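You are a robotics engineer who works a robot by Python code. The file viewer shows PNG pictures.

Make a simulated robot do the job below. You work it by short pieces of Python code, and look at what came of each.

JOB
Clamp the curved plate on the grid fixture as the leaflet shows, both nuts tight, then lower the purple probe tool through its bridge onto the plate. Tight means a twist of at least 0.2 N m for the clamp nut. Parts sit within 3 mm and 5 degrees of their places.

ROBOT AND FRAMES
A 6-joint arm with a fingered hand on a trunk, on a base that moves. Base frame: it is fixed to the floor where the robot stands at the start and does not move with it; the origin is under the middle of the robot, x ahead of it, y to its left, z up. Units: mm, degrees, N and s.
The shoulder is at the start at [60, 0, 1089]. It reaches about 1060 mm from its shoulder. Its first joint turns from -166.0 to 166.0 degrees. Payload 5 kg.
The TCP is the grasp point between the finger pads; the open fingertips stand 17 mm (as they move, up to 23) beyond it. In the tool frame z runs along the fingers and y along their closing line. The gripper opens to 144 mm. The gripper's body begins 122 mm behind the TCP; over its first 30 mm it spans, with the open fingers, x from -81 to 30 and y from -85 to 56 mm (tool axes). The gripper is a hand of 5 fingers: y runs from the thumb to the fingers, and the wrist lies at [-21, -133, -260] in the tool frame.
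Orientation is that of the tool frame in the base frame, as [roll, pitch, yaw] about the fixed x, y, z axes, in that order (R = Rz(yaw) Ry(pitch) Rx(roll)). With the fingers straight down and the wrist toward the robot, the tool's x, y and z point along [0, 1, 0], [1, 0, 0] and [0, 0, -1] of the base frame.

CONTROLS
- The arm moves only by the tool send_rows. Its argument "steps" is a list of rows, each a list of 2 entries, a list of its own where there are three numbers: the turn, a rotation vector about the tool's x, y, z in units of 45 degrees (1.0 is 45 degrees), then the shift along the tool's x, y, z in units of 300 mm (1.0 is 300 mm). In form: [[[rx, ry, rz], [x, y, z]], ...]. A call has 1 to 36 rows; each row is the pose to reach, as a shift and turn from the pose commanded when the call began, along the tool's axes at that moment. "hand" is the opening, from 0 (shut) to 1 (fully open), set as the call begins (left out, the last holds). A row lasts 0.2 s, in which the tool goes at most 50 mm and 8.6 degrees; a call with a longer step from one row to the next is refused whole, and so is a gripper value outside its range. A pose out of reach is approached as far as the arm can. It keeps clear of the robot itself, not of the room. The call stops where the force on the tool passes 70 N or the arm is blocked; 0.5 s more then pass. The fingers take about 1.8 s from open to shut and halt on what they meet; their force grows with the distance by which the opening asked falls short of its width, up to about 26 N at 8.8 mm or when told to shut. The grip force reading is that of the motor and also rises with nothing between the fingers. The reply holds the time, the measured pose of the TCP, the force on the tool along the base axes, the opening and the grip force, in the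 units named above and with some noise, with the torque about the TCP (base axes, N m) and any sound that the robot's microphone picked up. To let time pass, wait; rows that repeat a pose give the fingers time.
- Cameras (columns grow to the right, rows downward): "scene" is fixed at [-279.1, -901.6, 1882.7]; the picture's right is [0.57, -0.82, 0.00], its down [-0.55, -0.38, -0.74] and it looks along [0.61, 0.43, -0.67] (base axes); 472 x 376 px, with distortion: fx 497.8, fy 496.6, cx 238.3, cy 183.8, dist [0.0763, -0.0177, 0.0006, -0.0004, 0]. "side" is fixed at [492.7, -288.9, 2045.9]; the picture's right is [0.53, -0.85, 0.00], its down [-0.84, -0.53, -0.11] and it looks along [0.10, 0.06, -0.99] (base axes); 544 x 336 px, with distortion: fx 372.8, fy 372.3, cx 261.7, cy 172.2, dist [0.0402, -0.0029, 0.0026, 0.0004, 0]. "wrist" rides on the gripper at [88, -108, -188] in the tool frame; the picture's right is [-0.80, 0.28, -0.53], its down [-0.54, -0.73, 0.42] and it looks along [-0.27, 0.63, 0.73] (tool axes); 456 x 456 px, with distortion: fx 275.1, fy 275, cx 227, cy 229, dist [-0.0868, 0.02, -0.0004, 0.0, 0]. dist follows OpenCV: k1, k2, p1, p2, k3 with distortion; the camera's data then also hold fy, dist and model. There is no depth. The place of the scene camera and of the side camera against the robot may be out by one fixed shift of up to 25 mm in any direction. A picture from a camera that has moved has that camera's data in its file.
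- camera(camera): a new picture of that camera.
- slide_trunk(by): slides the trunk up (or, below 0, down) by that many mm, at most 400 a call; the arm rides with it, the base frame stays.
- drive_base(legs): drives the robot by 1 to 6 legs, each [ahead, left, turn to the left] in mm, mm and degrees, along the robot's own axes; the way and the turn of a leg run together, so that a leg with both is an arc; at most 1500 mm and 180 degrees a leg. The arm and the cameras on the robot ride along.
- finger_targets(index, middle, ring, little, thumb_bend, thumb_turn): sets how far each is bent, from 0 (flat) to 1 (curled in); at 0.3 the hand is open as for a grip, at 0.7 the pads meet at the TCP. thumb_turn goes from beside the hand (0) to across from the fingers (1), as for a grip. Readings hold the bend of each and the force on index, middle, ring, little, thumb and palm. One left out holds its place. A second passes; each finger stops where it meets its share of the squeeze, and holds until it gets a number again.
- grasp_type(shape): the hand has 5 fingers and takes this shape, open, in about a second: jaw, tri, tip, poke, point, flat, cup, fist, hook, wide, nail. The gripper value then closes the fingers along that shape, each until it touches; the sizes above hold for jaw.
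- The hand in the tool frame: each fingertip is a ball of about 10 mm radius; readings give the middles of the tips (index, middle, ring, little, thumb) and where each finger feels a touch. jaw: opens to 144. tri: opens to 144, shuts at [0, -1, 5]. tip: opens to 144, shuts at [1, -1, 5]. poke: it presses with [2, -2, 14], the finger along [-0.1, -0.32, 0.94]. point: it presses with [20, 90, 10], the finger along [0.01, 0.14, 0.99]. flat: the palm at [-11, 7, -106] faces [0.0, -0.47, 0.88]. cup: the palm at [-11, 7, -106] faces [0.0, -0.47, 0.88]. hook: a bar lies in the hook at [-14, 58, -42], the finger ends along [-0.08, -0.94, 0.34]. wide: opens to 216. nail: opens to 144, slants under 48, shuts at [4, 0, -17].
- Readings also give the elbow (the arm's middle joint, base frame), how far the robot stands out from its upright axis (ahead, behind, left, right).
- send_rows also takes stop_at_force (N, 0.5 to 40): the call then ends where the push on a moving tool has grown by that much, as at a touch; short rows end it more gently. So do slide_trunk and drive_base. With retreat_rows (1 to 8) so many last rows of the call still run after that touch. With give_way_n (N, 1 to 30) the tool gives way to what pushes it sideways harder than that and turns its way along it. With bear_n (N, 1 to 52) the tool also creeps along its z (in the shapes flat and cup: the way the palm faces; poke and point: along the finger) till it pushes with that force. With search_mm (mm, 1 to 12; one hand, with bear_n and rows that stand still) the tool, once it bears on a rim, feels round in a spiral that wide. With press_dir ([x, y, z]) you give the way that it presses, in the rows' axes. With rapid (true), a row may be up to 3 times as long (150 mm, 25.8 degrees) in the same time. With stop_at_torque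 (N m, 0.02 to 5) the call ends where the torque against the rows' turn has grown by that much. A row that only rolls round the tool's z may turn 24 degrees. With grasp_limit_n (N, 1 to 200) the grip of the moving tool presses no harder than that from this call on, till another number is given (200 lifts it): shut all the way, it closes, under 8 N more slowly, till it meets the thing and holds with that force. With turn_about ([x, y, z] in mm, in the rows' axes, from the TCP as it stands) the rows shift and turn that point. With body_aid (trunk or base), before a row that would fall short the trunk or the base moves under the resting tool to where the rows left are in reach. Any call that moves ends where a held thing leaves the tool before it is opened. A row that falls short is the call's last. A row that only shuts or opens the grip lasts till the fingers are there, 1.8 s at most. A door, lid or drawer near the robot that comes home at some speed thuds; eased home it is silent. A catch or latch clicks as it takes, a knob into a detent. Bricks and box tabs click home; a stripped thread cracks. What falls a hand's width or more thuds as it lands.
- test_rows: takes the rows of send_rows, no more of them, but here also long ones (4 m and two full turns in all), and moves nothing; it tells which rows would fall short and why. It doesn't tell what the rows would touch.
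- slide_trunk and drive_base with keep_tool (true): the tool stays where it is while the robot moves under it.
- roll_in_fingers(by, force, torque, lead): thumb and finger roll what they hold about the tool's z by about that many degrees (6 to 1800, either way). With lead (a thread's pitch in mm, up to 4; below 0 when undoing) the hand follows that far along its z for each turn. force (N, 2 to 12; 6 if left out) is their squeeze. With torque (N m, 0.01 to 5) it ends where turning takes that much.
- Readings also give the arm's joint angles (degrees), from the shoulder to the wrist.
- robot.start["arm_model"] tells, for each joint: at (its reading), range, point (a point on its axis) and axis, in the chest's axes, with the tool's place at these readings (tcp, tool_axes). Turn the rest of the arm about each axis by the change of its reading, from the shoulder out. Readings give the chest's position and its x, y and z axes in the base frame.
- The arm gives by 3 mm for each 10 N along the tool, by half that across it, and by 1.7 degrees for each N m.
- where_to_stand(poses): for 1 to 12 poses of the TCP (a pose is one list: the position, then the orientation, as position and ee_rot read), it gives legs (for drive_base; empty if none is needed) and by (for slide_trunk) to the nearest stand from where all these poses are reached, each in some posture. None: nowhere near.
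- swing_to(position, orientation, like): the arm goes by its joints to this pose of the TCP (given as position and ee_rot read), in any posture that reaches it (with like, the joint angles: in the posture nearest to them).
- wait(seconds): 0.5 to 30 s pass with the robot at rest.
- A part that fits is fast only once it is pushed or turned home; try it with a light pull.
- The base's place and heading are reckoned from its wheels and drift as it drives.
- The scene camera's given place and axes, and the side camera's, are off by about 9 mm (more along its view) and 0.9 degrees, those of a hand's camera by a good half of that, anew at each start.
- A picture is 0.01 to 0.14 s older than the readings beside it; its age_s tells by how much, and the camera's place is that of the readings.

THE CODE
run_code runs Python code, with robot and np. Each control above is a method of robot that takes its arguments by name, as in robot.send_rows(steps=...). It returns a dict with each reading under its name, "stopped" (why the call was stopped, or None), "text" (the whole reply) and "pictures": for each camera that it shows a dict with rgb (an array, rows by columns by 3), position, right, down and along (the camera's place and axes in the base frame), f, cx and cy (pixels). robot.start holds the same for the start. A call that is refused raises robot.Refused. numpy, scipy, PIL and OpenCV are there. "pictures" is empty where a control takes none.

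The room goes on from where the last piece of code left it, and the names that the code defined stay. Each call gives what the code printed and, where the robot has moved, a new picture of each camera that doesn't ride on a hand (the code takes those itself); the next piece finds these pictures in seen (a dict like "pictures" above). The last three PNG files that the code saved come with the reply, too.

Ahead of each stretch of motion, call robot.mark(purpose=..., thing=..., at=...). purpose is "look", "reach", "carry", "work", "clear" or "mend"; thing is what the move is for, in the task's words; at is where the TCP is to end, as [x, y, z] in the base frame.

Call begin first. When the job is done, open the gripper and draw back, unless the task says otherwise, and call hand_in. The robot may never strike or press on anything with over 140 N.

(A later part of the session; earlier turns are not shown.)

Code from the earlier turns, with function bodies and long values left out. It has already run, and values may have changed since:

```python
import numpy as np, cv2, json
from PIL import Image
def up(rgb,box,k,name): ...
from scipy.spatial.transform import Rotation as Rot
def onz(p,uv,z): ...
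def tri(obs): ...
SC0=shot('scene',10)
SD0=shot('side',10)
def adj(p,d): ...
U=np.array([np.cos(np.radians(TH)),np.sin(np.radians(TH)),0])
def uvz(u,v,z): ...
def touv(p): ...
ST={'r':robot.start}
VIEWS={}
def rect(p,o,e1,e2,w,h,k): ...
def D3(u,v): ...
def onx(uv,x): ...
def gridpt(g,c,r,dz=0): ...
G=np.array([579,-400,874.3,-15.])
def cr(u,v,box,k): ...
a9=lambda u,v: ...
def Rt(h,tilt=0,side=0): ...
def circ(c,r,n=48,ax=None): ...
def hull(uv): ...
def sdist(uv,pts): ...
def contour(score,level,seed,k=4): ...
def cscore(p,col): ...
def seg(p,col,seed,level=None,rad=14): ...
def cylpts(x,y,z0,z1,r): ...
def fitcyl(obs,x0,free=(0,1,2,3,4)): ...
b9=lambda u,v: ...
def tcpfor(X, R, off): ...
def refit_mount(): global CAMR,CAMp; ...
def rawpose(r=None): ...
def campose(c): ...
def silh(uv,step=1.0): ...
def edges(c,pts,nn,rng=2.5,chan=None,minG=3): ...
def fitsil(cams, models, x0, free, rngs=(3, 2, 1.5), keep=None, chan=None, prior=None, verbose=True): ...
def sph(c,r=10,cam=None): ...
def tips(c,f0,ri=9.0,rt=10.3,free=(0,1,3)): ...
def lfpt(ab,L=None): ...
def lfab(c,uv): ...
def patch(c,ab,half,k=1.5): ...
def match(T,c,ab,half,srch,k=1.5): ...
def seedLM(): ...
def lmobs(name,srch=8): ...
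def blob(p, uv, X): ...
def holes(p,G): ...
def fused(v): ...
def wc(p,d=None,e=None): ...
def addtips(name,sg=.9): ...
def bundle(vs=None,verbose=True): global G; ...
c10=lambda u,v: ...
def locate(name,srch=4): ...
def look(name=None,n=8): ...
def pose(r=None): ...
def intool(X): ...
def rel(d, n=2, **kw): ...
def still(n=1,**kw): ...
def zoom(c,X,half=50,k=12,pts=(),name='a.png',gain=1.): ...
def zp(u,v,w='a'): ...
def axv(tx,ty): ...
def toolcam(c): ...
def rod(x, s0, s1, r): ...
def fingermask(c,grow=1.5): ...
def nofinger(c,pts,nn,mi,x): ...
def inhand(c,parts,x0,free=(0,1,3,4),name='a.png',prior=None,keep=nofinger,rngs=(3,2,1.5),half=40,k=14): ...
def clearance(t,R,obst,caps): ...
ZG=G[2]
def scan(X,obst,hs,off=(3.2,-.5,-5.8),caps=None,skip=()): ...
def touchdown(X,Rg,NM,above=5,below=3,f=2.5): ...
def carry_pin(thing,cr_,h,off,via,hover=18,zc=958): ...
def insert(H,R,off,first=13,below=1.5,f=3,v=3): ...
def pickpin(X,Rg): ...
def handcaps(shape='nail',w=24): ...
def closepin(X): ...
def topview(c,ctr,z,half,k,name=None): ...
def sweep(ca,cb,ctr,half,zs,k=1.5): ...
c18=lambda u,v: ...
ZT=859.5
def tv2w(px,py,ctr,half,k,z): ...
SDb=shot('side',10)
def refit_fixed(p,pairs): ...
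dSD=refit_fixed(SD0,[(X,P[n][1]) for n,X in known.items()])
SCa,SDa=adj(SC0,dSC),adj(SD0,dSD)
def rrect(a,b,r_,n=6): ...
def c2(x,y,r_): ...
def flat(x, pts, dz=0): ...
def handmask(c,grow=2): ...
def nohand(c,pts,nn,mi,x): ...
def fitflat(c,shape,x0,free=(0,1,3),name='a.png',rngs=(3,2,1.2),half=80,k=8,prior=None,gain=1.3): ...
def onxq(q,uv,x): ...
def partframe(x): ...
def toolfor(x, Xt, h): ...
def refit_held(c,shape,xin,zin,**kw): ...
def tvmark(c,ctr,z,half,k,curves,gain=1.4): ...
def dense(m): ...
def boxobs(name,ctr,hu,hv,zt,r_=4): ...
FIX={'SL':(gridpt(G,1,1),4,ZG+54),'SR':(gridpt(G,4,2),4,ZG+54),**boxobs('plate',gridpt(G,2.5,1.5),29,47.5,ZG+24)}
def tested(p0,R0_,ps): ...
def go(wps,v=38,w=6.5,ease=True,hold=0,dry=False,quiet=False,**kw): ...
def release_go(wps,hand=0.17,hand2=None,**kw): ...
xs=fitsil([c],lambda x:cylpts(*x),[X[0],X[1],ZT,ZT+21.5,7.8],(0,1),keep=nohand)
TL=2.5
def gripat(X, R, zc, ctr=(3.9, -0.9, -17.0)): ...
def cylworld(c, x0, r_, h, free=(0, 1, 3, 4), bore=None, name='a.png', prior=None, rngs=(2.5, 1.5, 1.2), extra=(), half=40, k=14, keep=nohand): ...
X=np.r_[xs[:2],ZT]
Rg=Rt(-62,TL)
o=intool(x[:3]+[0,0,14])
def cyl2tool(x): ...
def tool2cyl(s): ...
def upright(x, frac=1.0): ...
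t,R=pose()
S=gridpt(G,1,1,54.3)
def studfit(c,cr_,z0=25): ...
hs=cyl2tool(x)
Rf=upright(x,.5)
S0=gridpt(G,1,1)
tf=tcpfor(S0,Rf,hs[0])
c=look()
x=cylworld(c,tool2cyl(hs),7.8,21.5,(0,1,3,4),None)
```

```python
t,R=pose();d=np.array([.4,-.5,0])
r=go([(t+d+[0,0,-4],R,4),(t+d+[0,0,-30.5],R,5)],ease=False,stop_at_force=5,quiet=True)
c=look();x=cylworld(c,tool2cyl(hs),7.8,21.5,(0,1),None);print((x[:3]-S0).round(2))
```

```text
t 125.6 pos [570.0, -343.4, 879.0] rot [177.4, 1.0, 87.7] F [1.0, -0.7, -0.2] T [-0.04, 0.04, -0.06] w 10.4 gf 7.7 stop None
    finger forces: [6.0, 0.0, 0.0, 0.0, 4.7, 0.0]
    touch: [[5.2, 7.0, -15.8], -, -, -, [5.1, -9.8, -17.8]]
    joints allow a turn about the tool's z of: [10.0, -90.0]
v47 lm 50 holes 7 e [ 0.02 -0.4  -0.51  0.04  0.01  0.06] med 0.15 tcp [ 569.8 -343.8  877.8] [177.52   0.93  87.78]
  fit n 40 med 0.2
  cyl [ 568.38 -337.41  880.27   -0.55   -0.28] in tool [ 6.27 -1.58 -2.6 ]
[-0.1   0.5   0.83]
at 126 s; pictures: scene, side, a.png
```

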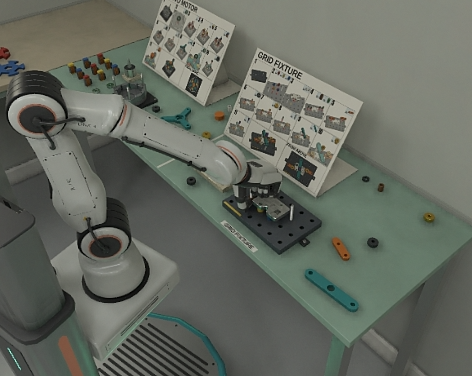

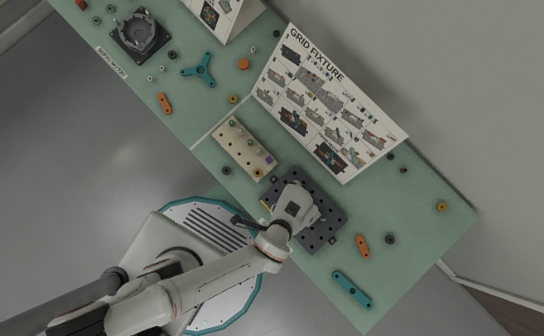

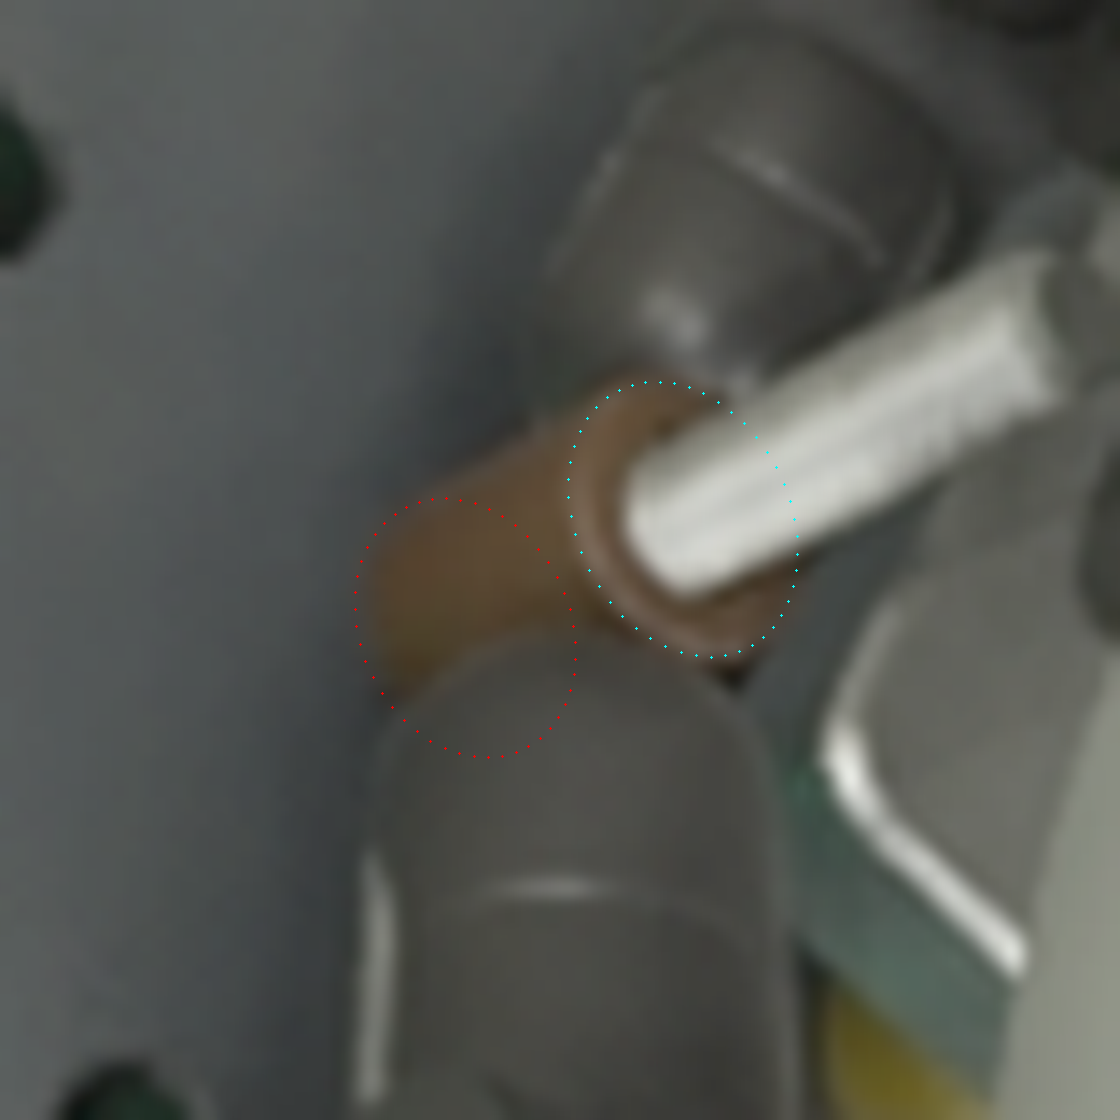

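```python
v30,v31,v2,v9=[wc(VIEWS[n]) for n in('v30','v31','v2','v9')]
print('table back',touv(onz(v31,D3(700,355),ZT)).round(),touv(onz(v31,D3(1232,1100),ZT)).round(),touv(onz(v30,D3(1068,1098),ZT)).round())
print('base of leaflet',touv(onz(v31,D3(700,460),ZT)).round(),touv(onz(v31,D3(255,650),ZT)).round())
print('leaflet top right',touv(tri([(v30,D3(1028,24)),(v2,D3(888,385))])[0]).round())
up(SC0['rgb'],(330,130,472,376),5,'a.png');up(SD0['rgb'],(380,110,544,336),5,'b.png')
up(v31['rgb'],(190,60,456,456),3,'c.png')
```

```text
table back [1046. -218.  860.] [1048. -634.  860.] [1049. -636.  860.]
base of leaflet [1000. -265.  860.] [ 807. -270.  860.]
leaflet top right [ 954. -267. 1125.]
at 126 s; pictures: a.png, b.png, c.png
```

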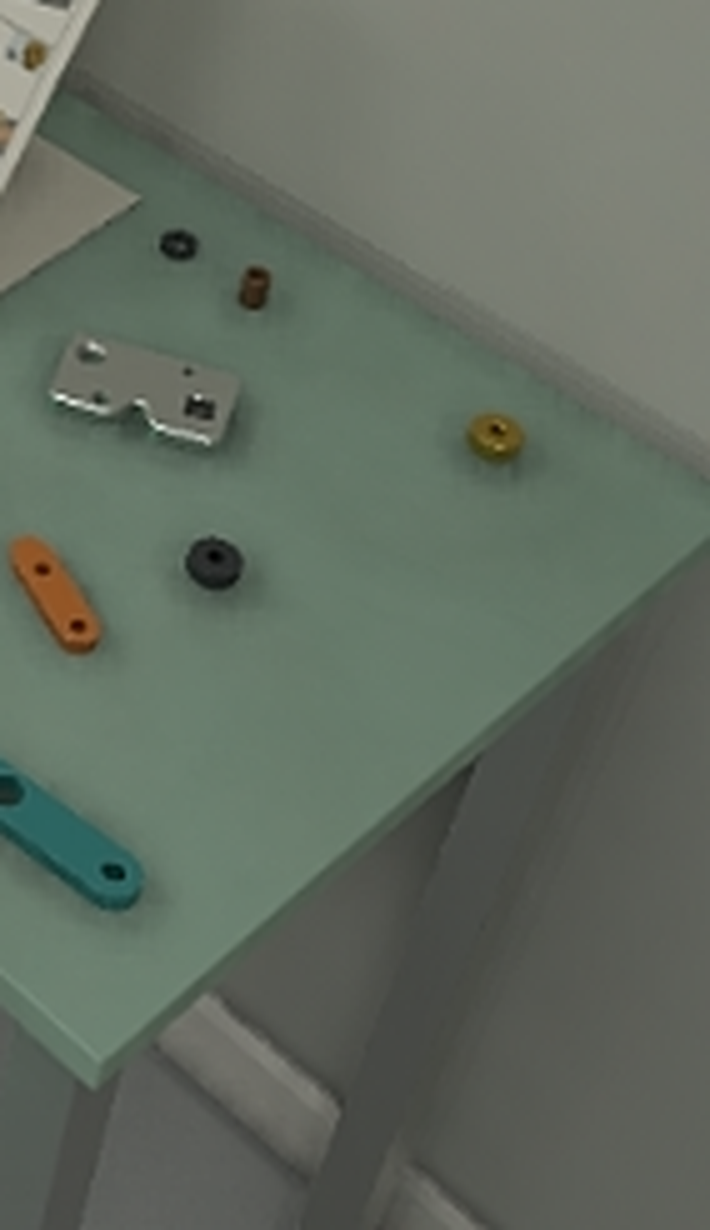

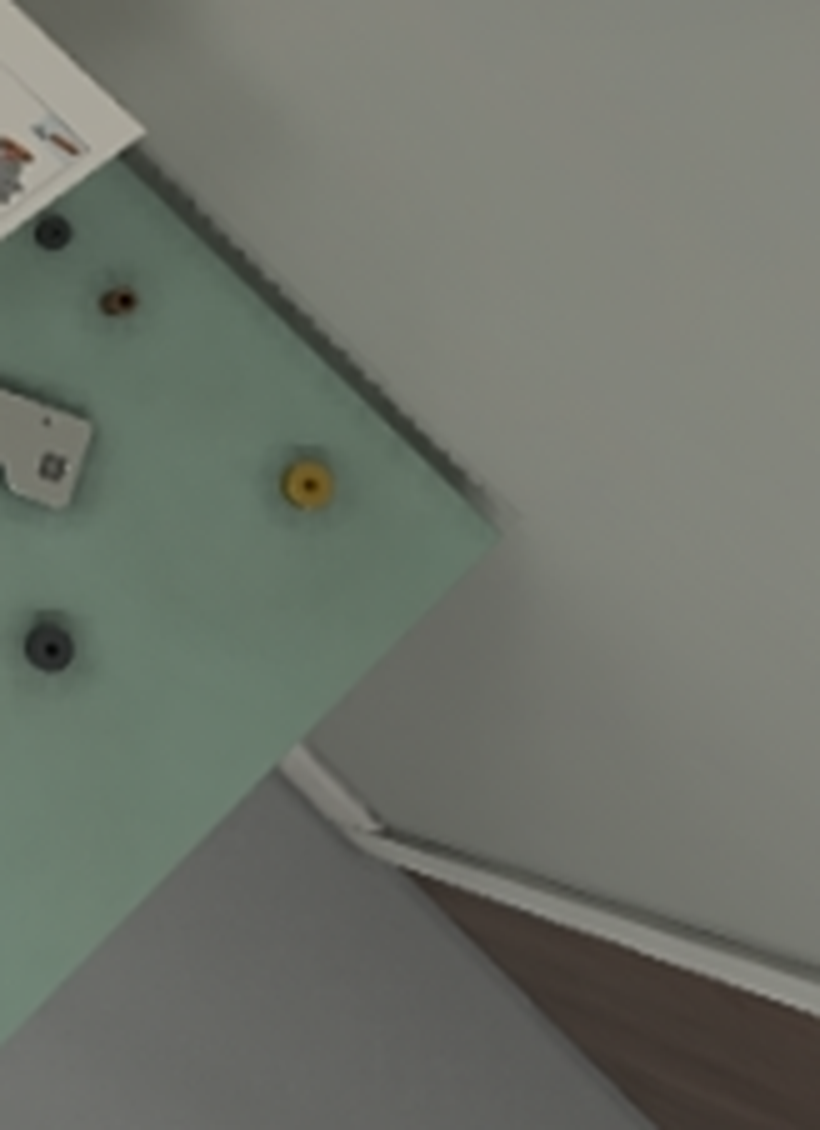

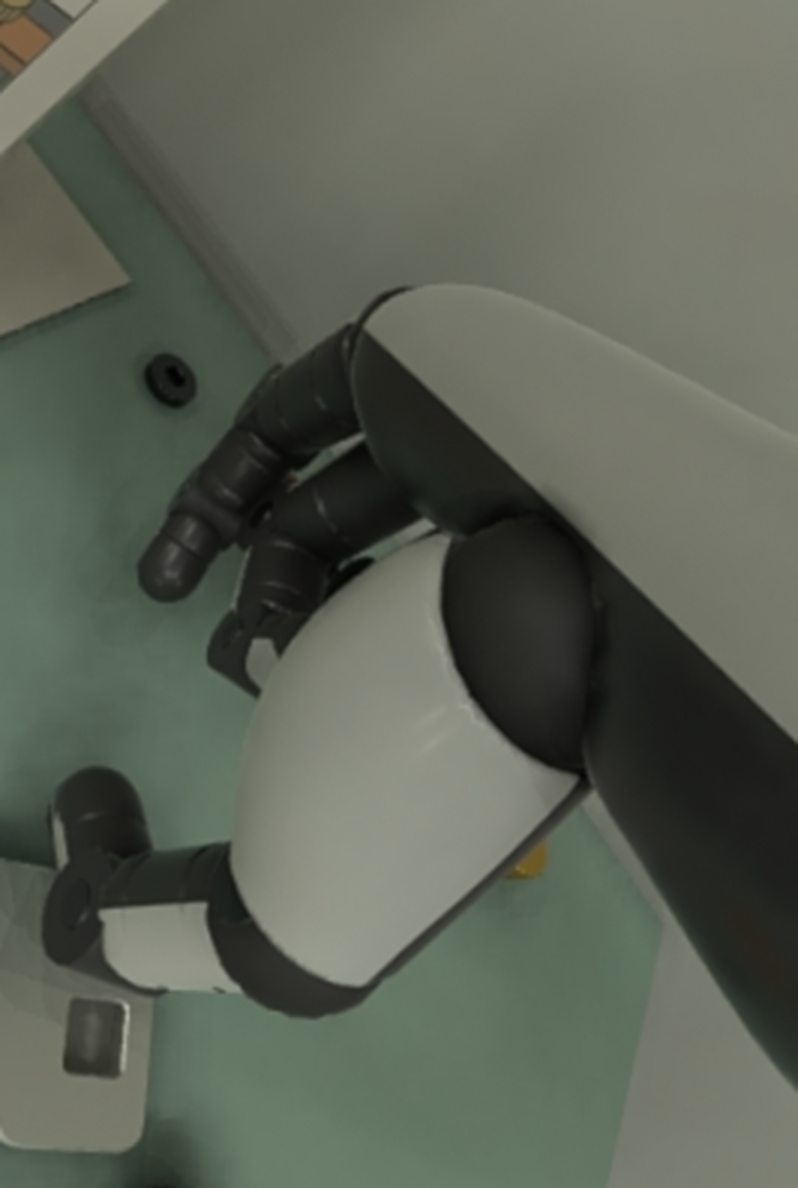

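```python
print([touv(onz(SCa,cr(u,v,(330,130),5),0)).round() for u,v in((160,1045),(305,1182))],[touv(onz(SDa,cr(u,v,(380,110),5),0)).round() for u,v in((280,768),(355,843))])
print('band top',touv(onz(SCa,cr(600,385,(330,130),5),ZT)).round(),touv(onz(SDa,cr(400,405,(380,110),5),ZT)).round())
t,R=v31['tcp'];sd=adj(SDb,dSD)
ims=[]
for z in(-60,-105):
    im=rect(sd,t+R@np.array([130,110,z]),-R[:,0],-R[:,1],260,300,2.6).copy()
    for g in range(-120,121,20):
        cv2.line(im,(int((130-g)*2.6),0),(int((130-g)*2.6),779),(255,255,0) if g==0 else (90,90,160),1)
    for g in range(-180,101,20):
        cv2.line(im,(0,int((110-g)*2.6)),(675,int((110-g)*2.6)),(255,255,0) if g==0 else (90,90,160),1)
    ims.append(im)
Image.fromarray(np.concatenate(ims,1)).save('a.png')
```

```text
[array([1058., -405.,    0.]), array([1053., -553.,    0.])] [array([ 1064., -1001.,     0.]), array([ 1065., -1108.,     0.])]
band top [1070. -538.  860.] [1063. -538.  860.]
at 126 s; pictures: a.png
```

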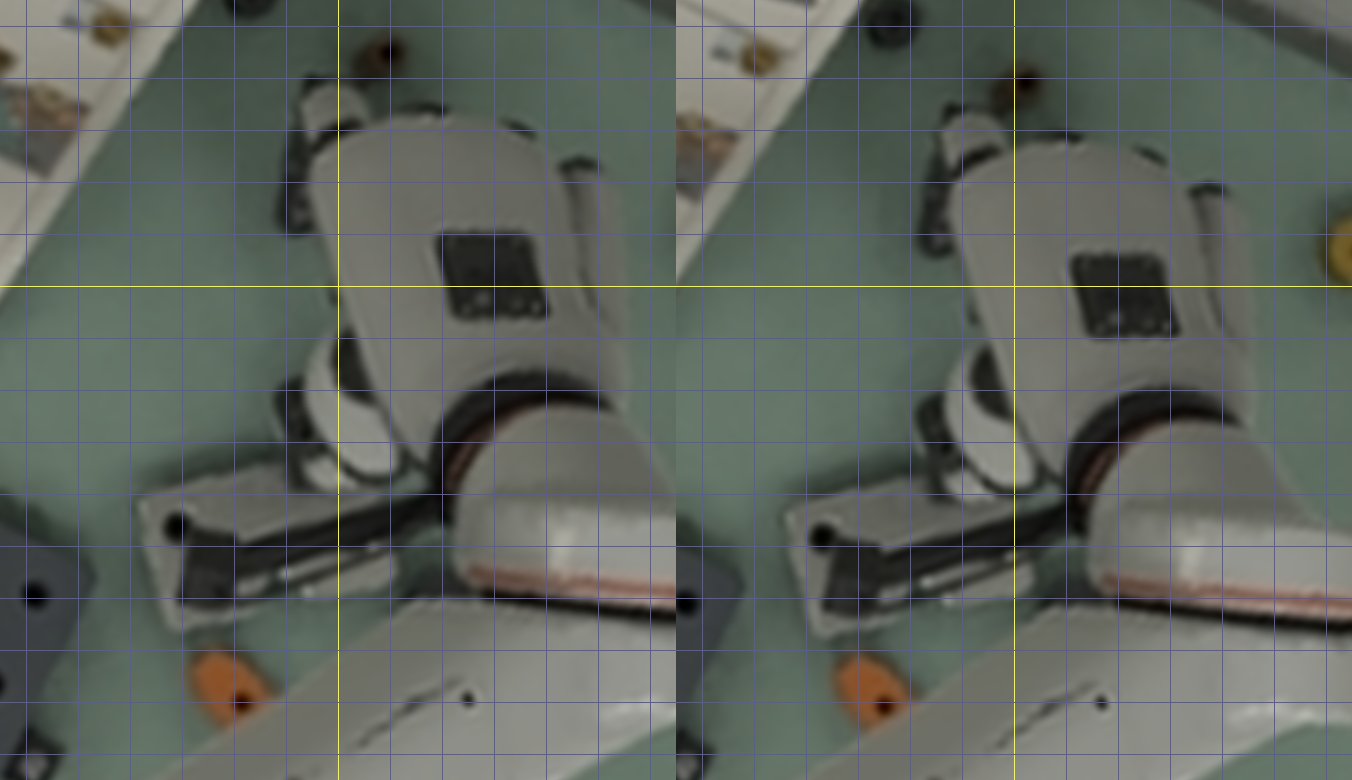

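```python
FIX['slL']=(gridpt(G,1,1),8,ZG+22)
t,R=pose();Rg=Rt(20,TL);X=uvz(977,-369.3,ZT);tf=gripat(X,Rg,14)
ST['thing']='brown sleeve';ST['next']='brown sleeve'
r=release_go([(t+[0,0,25],R,12),(t+[0,0,68],R,25),(uvz(760,-330,955),Rt(18,TL)),(tf+[0,0,55]-U*25,Rg,30),(tf+[0,0,28],Rg,18)],hand=0.18)
c=look();print(r['fingertips'],intool(X).round(2))
xs=cylworld(c,[*X,0,0],7.8,21.5,(0,1),4.3,rngs=(4,3,2,1.2))
```

```text
rows 21 ikerr 0.0 maxdq 8 minJ2 -21.0 minJ6 33.0 maxJ4 143.0 qend [ 43.  49.   0.  55.  20.  62. -81.]
t 127.1 pos [570.2, -343.3, 878.6] rot [177.4, 0.9, 87.7] F [0.4, 0.6, 0.4] T [-0.04, -0.02, 0.0] w 26.3 gf 0.0 stop None
    mean force: [0.37, -0.16, 0.04]
    finger forces: [0.0, 0.0, 0.1, 0.0, 0.0, 0.0]
    joints allow a turn about the tool's z of: [10.0, -90.0]
t 132.3 pos [850.8, -612.2, 883.9] rot [177.7, -0.1, 95.0] F [-0.2, 0.2, 0.2] T [-0.02, -0.05, 0.0] w 26.4 gf 0.0 stop None
    finger forces: [0.0, 0.0, 0.0, 0.0, 0.0, 0.0]
    joints allow a turn about the tool's z of: [120.0, -20.0]
v48 lm 0 holes 0 e [0. 0. 0. 0. 0. 0.] med 0 tcp [ 851.2 -613.1  884.1] [177.69  -0.13  94.96]
[[3.8, 23.3, -15.6], [-12.6, -5.2, -67.2], [-34.2, -9.3, -77.3], [-51.2, -11.4, -87.2], [3.2, -23.5, -17.9]] [ 3.69 -3.74 24.43]
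  fit n 103 med 0.14
  cyl [ 847.03 -609.33  859.5     0.      0.  ] in tool [ 4.04 -4.81 24.39]
at 132 s; pictures: scene, side, a.png
```

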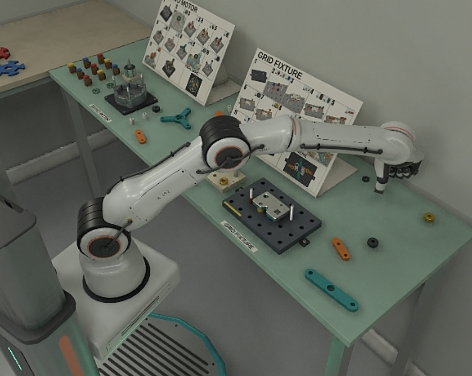

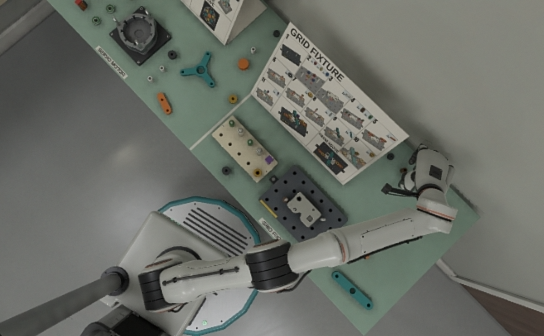

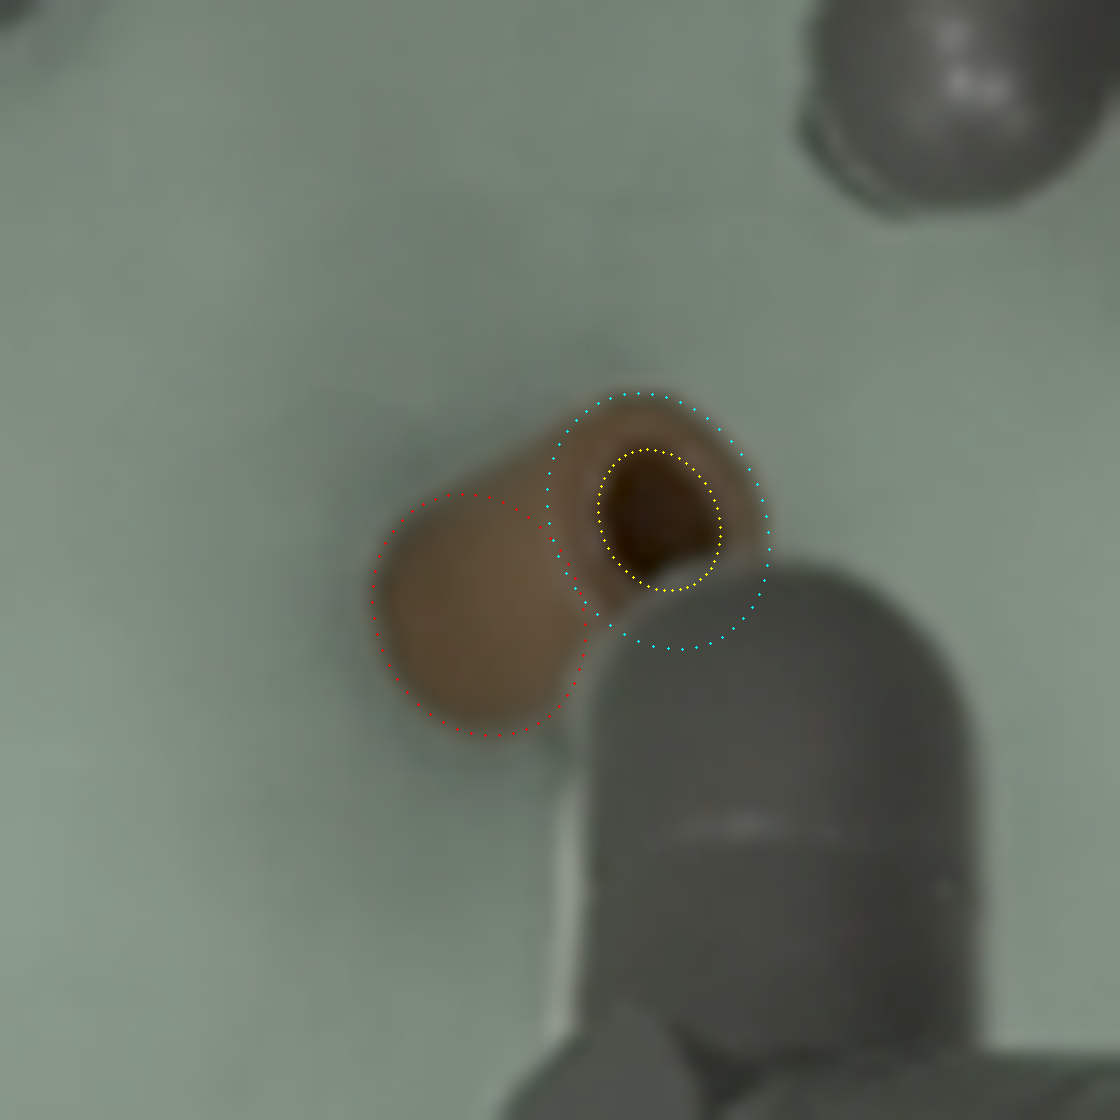

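```python
def pickcyl(X,Rg,zc,r_,h,bore=None,ctr=(3.6,-0.9,-17.),lim=7,tol=1.0,first=14,extra=()):
    tf=gripat(X,Rg,zc,ctr)
    r=go([(tf+[0,0,first],Rg,5),(tf,Rg,4)],ease=False,stop_at_force=2.5,quiet=True)
    c=look();x=cylworld(c,[*X,0,0],r_,h,(0,1),bore,name='b.png',extra=extra);o=intool(x[:3]+[0,0,zc]);print('pinch point',o.round(2))
    assert r['stopped'] is None and abs(o[2]-ctr[2])<2.2
    t,R=pose();d=np.array([o[0]-ctr[0],o[1]-ctr[1],0])
    if np.abs(d).max()>tol: r=rel(R@d,2,hand=0,grasp_limit_n=lim)
    else: r=still(1,hand=0,grasp_limit_n=lim)
    c=look();print(r['fingertips']);x=cylworld(c,x,r_,h,(0,1,3,4),bore,extra=extra)
    return x
X=np.r_[xs[:2],ZT];x=pickcyl(X,Rg,14,7.8,21.5,4.3)
```

```text
t 134.1 pos [847.6, -611.7, 857.1] rot [177.8, -0.1, 95.0] F [-0.4, -0.1, -0.2] T [0.05, 0.0, -0.02] w 26.4 gf 0.0 stop None
    finger forces: [0.0, 0.0, 0.1, 0.0, 0.0, 0.1]
    joints allow a turn about the tool's z of: [30.0, -20.0]
v49 lm 0 holes 0 e [0. 0. 0. 0. 0. 0.] med 0 tcp [ 848.2 -612.2  856.9] [177.74  -0.16  94.98]
  fit n 141 med 0.23
  cyl [ 846.18 -609.57  859.5     0.      0.  ] in tool [ 2.77 -1.66 -2.63]
pinch point [  2.81  -1.11 -16.62]
t 135.6 pos [847.7, -611.9, 857.0] rot [177.8, -0.1, 94.9] F [0.6, 1.0, -0.6] T [0.02, 0.01, -0.04] w 11.3 gf 7.0 stop None
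    mean force: [-0.02, 0.01, 0.34]
    finger forces: [5.7, 0.0, 0.0, 0.1, 5.8, 0.0]
    touch: [[4.0, 6.8, -16.7], -, -, -, [4.1, -8.8, -18.1]]
    joints allow a turn about the tool's z of: [30.0, -20.0]
v50 lm 0 holes 0 e [0. 0. 0. 0. 0. 0.] med 0 tcp [ 848.2 -612.4  856.8] [177.74  -0.14  94.93]
[[3.6, 14.2, -15.4], [-12.4, -6.0, -76.3], [-34.5, -10.3, -86.0], [-50.8, -10.6, -94.1], [3.9, -17.8, -17.3]]
  fit n 68 med 0.12
  cyl [ 847.17 -609.42  859.5    -0.     -0.44] in tool [ 3.07 -0.66 -2.67]
at 136 s; pictures: scene, side, b.png, a.png
```

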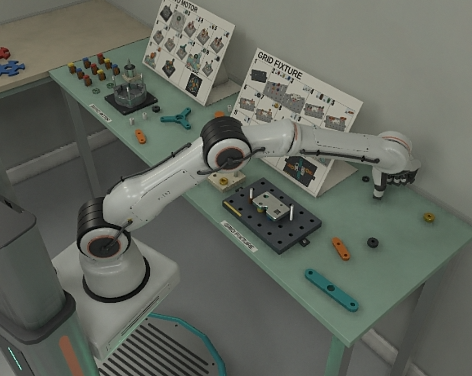

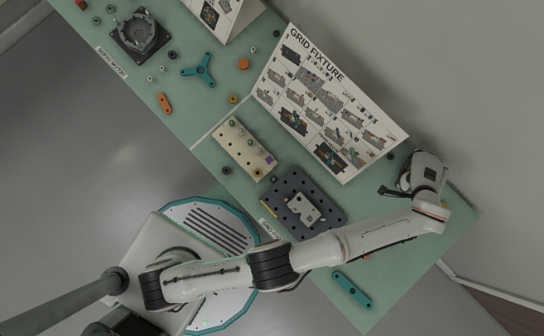

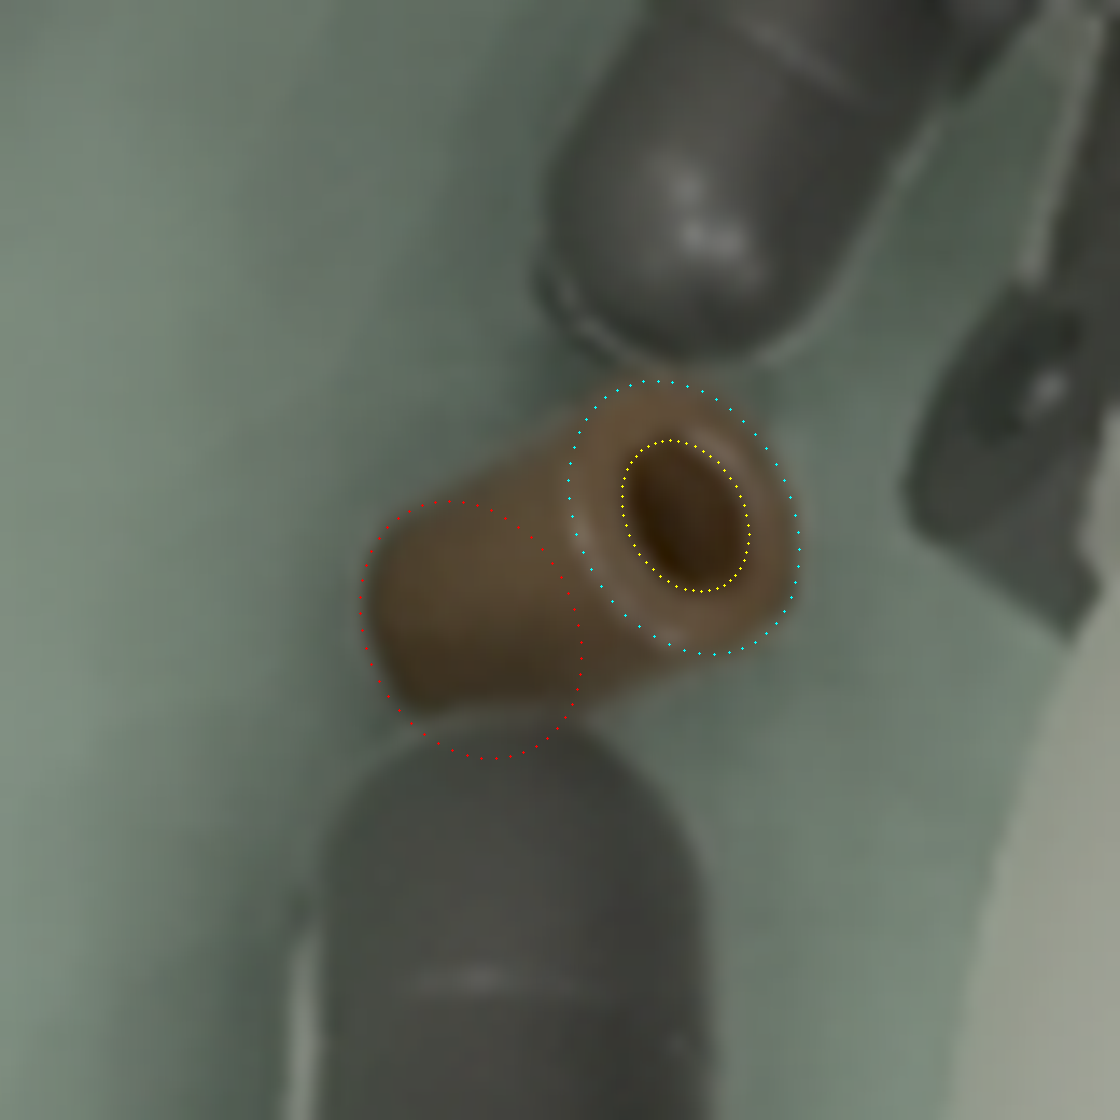

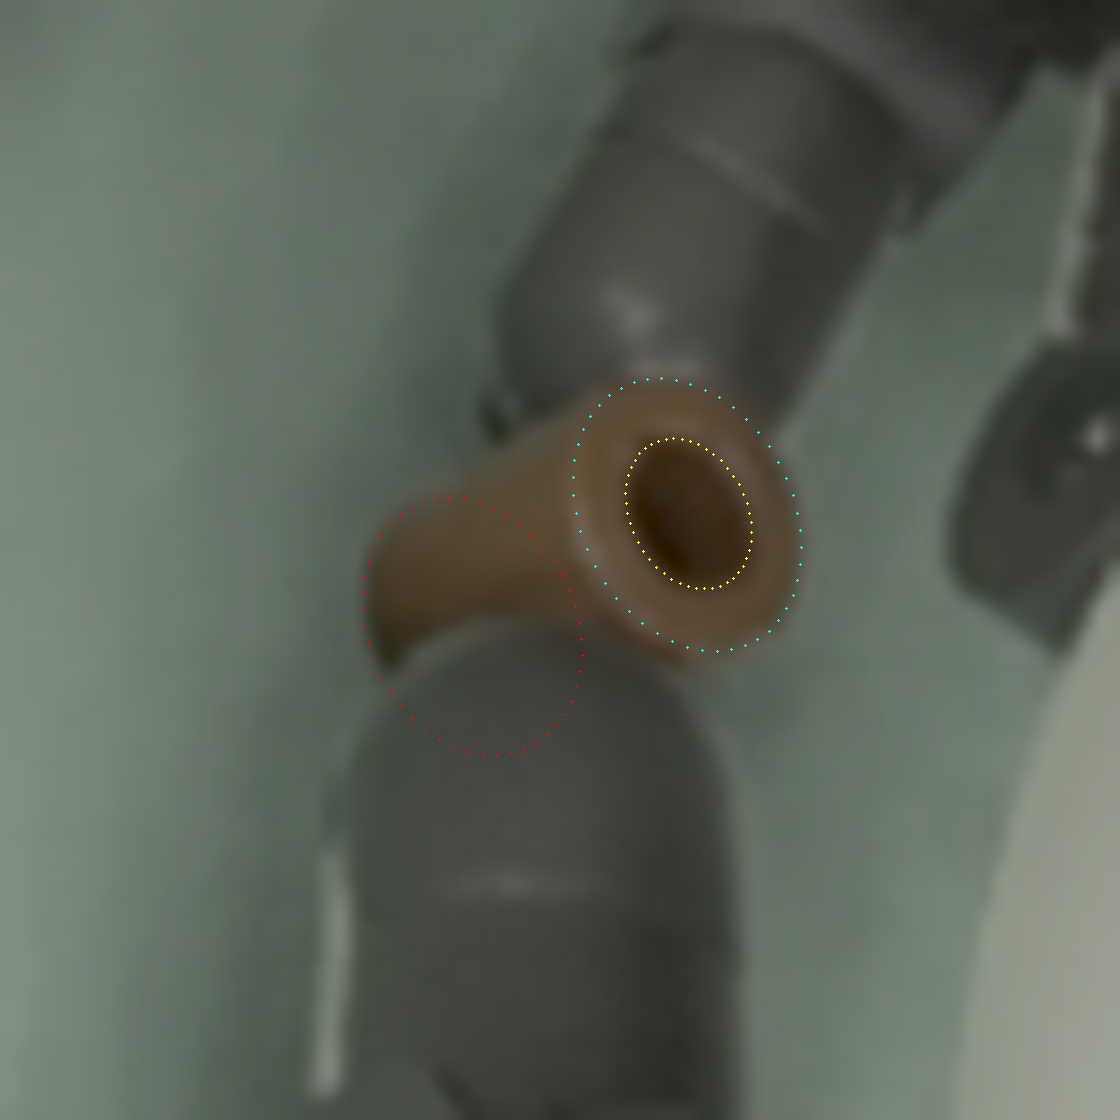

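```python
hs=cyl2tool(x);hs=(hs[0]+[.2,-.25,-.5],hs[1]);t,R=pose()
S=gridpt(G,4,2,53.5);Rf=Rt(15,TL);tf=tcpfor(S,Rf,hs[0])
robot.mark(purpose='carry',thing='brown sleeve',at=list(map(float,tf-[0,0,53])))
r=go([(t+[0,0,22]-U*3,None,12),(uvz(900,-365,925),Rt(19,TL),35),(tf+[0,0,26]+U*10,Rf,30),(tf+[0,0,5],Rf,12)])
c=look();x=cylworld(c,tool2cyl(hs),7.8,21.5,(0,1,3,4),4.3,name=None);print((x[:3]-S).round(2))
zoom(c,x[:3],45,13,[cylpts(S[0],S[1],ZG,S[2]-1,4),cylpts(x[0],x[1],x[2],x[2]+21.5,7.8)],'a.png',1.6)
```

```text
rows 16 ikerr 0.0 maxdq 9 minJ2 -4.0 minJ6 52.0 maxJ4 123.0 qend [ 53.  -3.   0. 123.  33.  52. -96.]
t 140.0 pos [576.5, -469.3, 932.4] rot [177.4, -0.1, 90.2] F [0.4, 0.1, -0.7] T [0.01, 0.01, 0.01] w 11.2 gf 7.3 stop None
    finger forces: [5.8, 0.0, 0.0, 0.0, 5.9, 0.0]
    touch: [[3.9, 6.7, -16.2], -, -, -, [3.6, -8.9, -18.4]]
    joints allow a turn about the tool's z of: [20.0, -80.0]
v51 lm 63 holes 13 e [-0.21  1.03 -0.16 -0.06  0.03  0.06] med 0.14 tcp [ 576.6 -467.2  932.6] [177.44  -0.02  90.23]
  fit n 69 med 0.13
  cyl [ 575.2  -464.48  935.69    1.14    1.04] in tool [ 2.77 -1.28 -3.19]
[-1.36 -0.34  2.75]
at 140 s; pictures: scene, side, a.png
```

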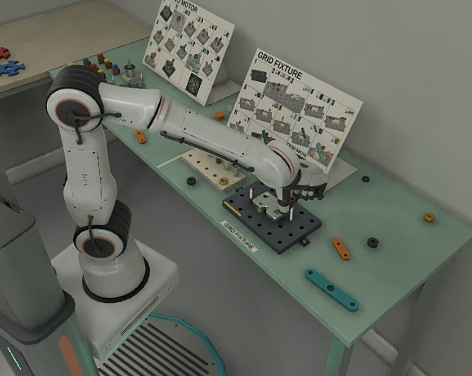

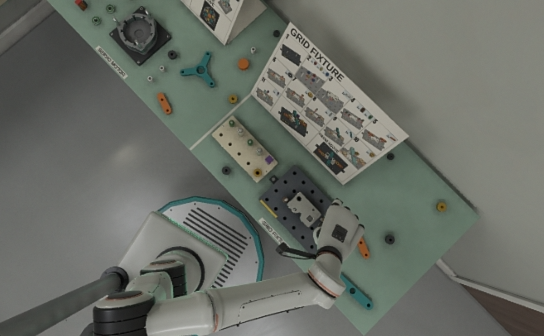

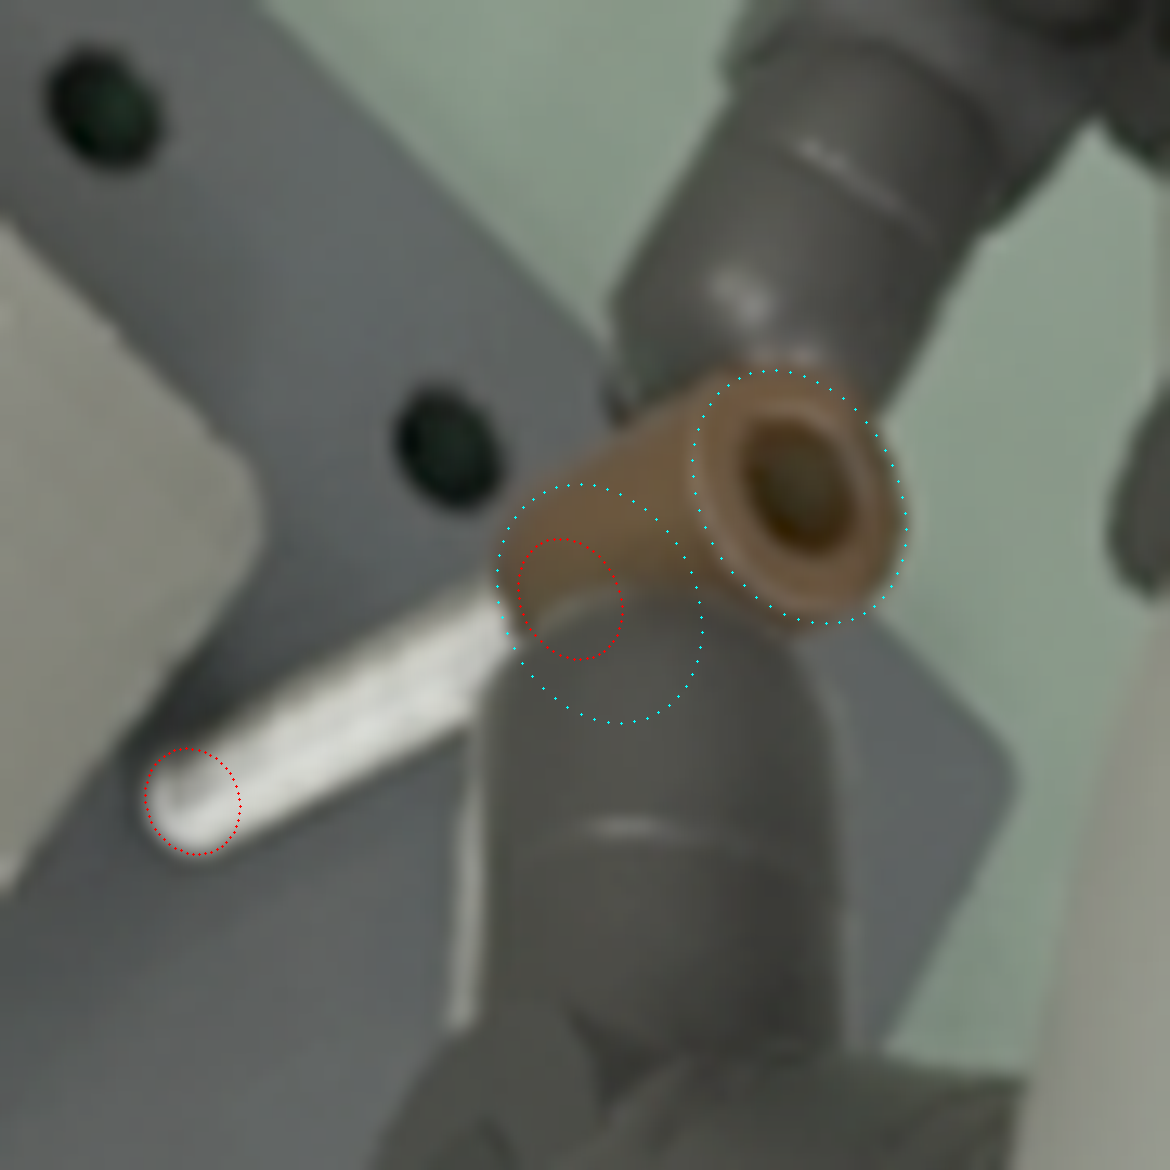

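```python
hs=cyl2tool(x);Rf=upright(x,.5);S0=gridpt(G,4,2);tf=tcpfor(S0,Rf,hs[0])
r=go([(tf+[0,0,55.5],Rf,1.2),(tf+[0,0,47],Rf,2.5),(tf+[0,0,1],Rf,5)],ease=False,stop_at_force=4.5,quiet=True)
c=look();x=cylworld(c,tool2cyl(hs),7.8,21.5,(0,1),None);print((x[:3]-S0).round(2))
```

```text
t 143.3 pos [578.4, -467.2, 878.5] rot [176.8, -0.5, 90.2] F [-0.7, -0.4, -0.1] T [-0.01, -0.01, 0.01] w 11.2 gf 7.5 stop None
    finger forces: [5.9, 0.0, 0.0, 0.0, 6.0, 0.1]
    touch: [[4.5, 7.1, -16.0], -, -, -, [2.7, -9.1, -18.1]]
    joints allow a turn about the tool's z of: [30.0, -80.0]
v52 lm 34 holes 9 e [-0.18  0.86 -0.41 -0.04  0.01  0.07] med 0.22 tcp [ 578.9 -467.2  877.1] [176.82  -0.49  90.28]
  fit n 28 med 0.18
  cyl [ 578.69 -464.61  880.23    0.52    0.57] in tool [ 2.62 -0.04 -3.12]
[ 2.13 -0.48  0.79]
at 143 s; pictures: scene, side, a.png
```

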